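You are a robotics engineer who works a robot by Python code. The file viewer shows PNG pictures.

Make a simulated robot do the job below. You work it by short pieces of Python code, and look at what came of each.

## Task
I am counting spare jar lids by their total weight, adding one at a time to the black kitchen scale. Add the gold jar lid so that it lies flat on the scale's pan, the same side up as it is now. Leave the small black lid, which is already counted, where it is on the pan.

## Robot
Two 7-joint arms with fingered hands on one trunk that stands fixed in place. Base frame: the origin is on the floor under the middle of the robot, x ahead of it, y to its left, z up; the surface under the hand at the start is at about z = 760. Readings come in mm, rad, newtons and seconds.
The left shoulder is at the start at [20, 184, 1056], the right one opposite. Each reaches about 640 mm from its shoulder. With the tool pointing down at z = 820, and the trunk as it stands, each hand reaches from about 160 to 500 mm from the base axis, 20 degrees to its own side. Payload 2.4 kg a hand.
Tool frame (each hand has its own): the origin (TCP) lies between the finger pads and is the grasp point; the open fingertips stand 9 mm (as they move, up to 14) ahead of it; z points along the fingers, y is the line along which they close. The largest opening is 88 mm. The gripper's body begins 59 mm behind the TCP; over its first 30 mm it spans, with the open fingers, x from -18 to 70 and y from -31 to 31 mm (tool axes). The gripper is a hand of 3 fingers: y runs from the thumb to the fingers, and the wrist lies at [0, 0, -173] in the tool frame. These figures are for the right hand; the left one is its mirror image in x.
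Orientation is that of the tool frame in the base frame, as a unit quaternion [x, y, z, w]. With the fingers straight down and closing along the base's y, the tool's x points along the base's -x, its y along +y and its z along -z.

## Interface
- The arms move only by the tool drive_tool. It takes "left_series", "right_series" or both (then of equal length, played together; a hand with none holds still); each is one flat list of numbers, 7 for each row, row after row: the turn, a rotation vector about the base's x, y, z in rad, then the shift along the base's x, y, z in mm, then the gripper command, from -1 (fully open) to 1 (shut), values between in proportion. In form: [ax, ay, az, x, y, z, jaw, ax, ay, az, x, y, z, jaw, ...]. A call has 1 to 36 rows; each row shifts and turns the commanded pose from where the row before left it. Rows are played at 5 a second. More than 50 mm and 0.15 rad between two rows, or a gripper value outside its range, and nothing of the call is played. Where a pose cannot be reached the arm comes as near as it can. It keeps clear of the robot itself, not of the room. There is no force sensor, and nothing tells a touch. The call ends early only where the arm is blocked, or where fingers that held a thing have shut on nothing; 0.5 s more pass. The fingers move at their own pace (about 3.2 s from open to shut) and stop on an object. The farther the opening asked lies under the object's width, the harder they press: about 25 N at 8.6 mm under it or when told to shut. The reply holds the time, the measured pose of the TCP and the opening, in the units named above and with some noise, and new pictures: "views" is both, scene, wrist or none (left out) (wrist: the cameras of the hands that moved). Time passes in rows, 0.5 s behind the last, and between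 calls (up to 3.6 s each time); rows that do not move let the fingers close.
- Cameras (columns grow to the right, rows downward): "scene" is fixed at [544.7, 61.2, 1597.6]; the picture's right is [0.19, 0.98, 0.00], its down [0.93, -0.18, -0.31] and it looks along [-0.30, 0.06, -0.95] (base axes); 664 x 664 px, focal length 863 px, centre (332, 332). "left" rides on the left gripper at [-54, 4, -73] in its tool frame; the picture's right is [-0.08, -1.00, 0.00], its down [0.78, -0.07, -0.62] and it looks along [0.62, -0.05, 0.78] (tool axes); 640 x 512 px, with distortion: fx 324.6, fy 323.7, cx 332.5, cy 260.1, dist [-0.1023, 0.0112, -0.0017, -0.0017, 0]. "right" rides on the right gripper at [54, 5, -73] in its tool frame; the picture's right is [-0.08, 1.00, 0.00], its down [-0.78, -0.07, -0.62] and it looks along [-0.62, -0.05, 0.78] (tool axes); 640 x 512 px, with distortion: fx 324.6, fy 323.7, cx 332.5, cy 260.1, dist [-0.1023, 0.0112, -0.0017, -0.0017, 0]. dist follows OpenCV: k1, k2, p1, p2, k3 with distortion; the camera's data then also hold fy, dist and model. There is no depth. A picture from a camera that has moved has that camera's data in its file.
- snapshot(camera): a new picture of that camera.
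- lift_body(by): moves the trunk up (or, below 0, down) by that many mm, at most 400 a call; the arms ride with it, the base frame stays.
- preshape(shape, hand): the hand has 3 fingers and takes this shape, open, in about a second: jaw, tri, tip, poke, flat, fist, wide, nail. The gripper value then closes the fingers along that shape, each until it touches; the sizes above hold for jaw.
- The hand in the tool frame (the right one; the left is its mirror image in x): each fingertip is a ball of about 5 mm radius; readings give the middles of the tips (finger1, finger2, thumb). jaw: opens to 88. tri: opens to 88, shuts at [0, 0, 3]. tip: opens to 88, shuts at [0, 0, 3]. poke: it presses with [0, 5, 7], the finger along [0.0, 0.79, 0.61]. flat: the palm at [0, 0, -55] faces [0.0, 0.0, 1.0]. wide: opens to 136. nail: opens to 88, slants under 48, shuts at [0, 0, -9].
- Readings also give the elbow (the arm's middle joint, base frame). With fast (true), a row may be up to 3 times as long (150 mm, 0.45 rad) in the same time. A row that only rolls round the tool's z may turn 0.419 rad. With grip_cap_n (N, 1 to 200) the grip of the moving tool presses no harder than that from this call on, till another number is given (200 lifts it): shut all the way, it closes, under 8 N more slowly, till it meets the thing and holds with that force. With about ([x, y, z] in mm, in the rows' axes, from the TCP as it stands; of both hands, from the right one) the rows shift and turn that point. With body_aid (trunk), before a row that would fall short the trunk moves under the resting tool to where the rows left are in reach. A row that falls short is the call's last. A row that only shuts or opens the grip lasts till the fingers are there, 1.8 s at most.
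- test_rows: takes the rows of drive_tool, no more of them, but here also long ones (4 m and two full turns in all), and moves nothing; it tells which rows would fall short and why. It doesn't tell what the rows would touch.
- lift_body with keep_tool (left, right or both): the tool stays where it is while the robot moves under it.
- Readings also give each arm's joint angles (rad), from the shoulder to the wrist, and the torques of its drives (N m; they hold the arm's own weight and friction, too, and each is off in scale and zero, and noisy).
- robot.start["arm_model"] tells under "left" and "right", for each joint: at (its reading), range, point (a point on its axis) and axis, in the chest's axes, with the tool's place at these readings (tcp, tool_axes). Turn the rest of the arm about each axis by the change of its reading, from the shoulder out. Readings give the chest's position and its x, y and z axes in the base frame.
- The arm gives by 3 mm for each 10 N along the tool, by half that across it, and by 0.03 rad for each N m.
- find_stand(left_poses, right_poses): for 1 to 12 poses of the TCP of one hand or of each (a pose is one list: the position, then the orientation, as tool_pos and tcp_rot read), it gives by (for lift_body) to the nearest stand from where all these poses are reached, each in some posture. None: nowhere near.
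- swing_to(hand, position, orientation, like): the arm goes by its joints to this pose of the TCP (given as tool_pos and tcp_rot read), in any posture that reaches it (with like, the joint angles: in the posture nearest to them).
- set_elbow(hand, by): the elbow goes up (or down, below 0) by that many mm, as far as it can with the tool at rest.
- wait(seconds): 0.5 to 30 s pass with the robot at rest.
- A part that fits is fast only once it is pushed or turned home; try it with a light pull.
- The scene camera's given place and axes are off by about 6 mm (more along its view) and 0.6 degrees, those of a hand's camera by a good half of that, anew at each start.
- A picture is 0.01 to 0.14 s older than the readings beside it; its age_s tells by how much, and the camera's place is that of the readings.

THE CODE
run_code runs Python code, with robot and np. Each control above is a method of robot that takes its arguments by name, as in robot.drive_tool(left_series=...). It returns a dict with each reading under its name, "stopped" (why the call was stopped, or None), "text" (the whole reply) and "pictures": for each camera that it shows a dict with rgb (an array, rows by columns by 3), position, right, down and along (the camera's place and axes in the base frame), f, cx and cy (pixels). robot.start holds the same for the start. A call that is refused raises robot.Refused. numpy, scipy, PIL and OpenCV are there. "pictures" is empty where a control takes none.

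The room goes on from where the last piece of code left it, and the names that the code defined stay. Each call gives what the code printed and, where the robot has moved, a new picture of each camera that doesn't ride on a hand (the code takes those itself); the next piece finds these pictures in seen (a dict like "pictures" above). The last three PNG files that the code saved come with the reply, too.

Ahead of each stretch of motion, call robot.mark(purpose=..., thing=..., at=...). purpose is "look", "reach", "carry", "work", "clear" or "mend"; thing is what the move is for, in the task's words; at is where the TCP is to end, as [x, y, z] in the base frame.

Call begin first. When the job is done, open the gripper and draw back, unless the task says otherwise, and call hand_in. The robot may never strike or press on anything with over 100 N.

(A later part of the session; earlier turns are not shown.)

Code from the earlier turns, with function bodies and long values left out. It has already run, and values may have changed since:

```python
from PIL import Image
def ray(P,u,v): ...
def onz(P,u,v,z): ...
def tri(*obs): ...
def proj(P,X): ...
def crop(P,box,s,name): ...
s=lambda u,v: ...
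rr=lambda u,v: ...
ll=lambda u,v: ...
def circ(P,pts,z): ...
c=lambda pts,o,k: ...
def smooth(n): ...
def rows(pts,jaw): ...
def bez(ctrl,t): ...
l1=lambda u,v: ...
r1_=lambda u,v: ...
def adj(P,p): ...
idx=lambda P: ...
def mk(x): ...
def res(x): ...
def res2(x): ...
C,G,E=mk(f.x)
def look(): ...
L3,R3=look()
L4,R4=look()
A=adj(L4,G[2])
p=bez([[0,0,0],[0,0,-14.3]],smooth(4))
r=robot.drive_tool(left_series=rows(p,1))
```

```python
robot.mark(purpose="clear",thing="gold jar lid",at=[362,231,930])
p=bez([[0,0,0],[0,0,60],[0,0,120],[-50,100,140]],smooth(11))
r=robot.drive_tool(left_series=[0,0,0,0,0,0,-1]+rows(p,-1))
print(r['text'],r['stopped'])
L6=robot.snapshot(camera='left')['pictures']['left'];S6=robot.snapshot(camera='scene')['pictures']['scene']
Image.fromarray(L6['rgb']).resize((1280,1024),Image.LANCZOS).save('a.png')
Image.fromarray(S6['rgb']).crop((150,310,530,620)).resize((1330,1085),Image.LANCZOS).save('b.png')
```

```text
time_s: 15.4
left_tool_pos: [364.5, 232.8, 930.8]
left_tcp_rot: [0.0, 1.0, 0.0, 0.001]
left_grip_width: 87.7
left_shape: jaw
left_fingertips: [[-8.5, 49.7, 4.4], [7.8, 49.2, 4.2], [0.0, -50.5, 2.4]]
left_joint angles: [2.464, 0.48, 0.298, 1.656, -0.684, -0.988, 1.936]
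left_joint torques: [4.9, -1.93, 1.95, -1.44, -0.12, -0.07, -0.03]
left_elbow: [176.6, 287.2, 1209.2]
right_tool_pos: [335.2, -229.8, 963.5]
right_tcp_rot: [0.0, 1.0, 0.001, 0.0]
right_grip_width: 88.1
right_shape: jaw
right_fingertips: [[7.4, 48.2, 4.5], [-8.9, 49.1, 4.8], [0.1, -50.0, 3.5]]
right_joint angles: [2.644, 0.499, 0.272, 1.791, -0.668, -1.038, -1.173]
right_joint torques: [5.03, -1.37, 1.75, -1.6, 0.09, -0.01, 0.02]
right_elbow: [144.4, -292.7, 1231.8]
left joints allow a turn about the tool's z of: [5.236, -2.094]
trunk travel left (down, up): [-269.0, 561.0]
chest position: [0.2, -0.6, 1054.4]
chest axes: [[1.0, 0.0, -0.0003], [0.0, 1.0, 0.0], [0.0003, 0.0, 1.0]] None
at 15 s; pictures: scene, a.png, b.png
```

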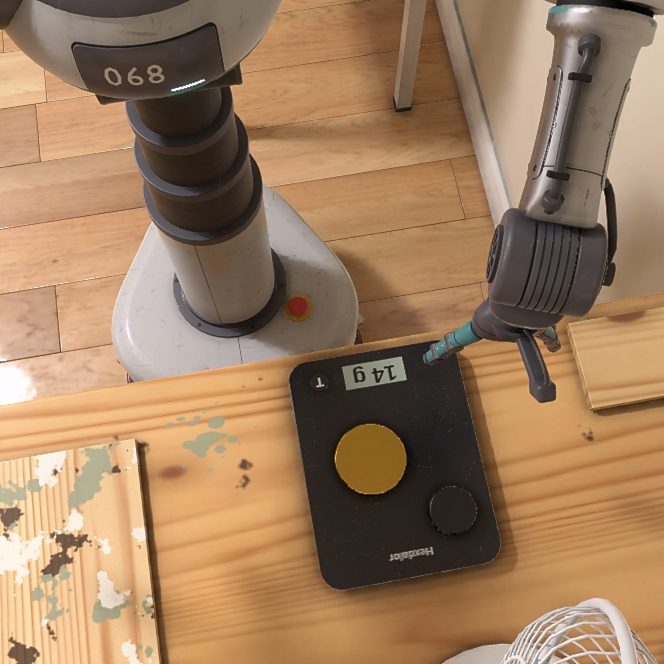

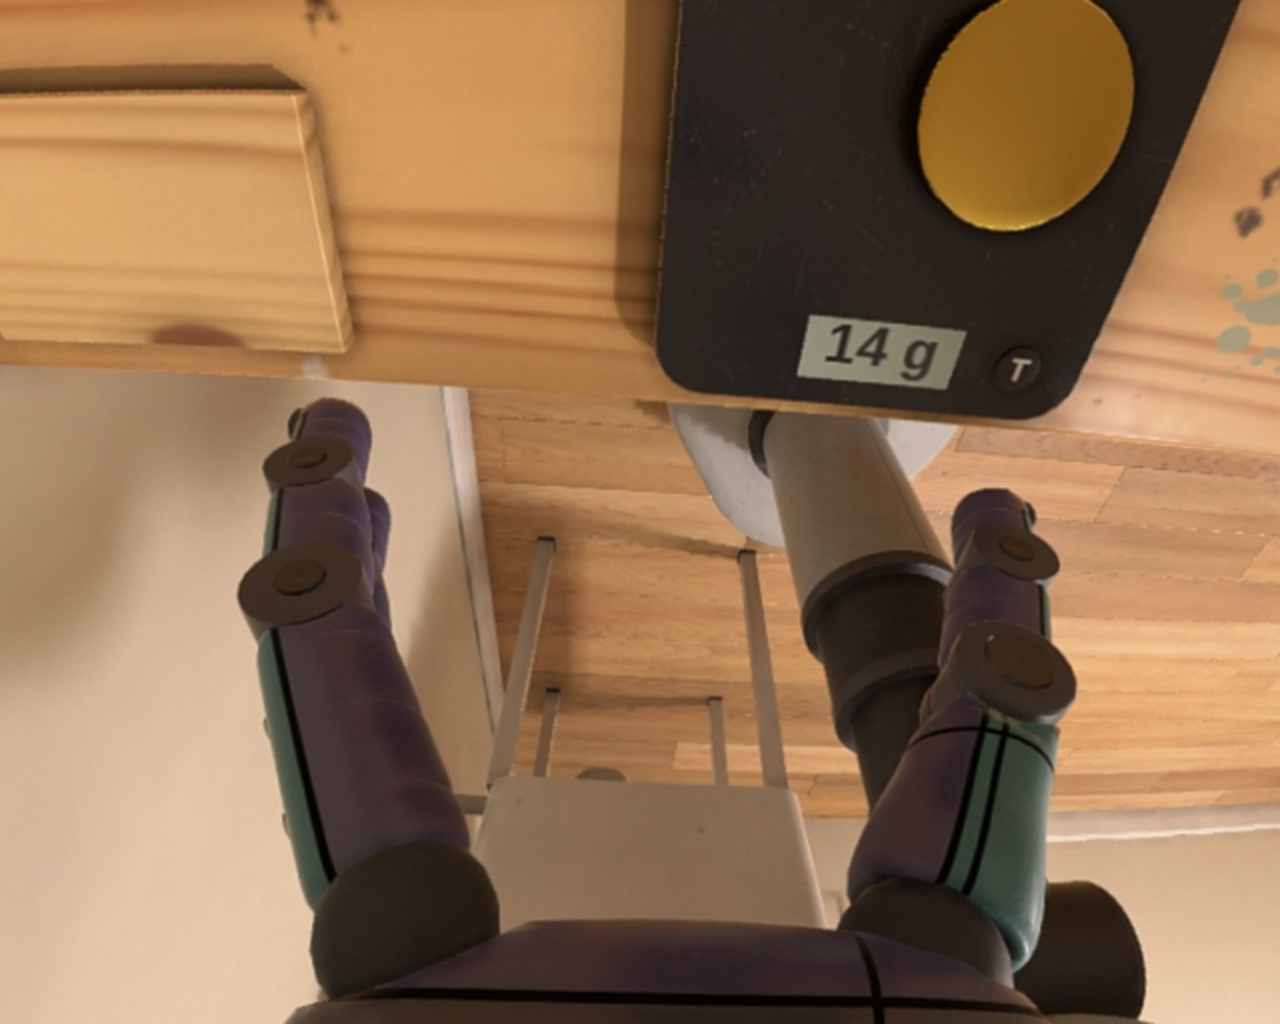

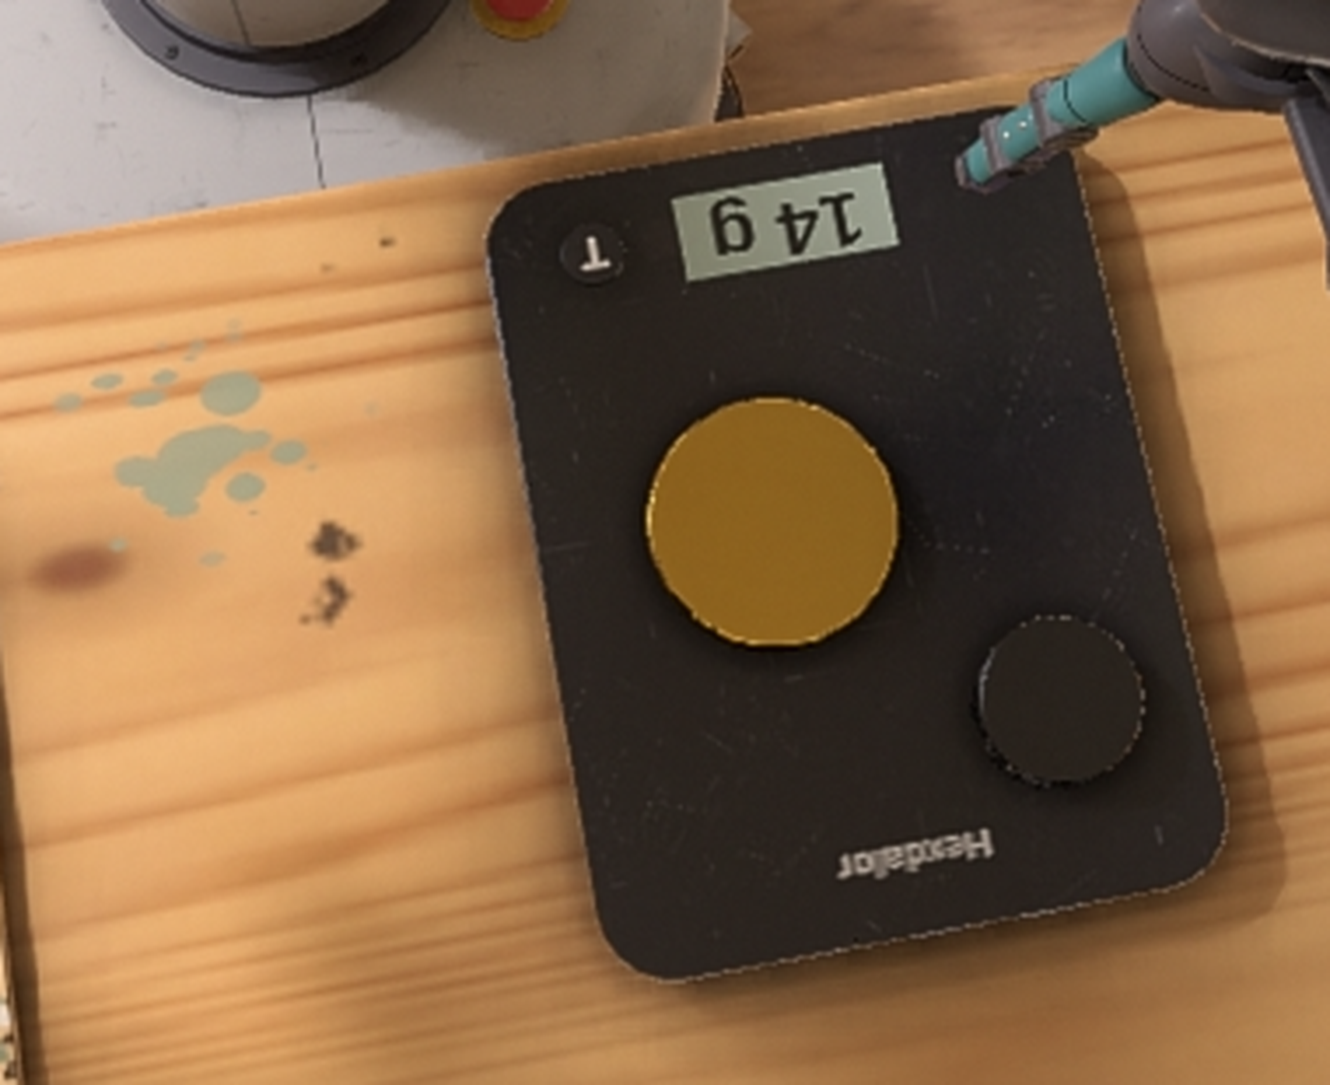

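Request:
hand_in()

```text
Handed in.
```

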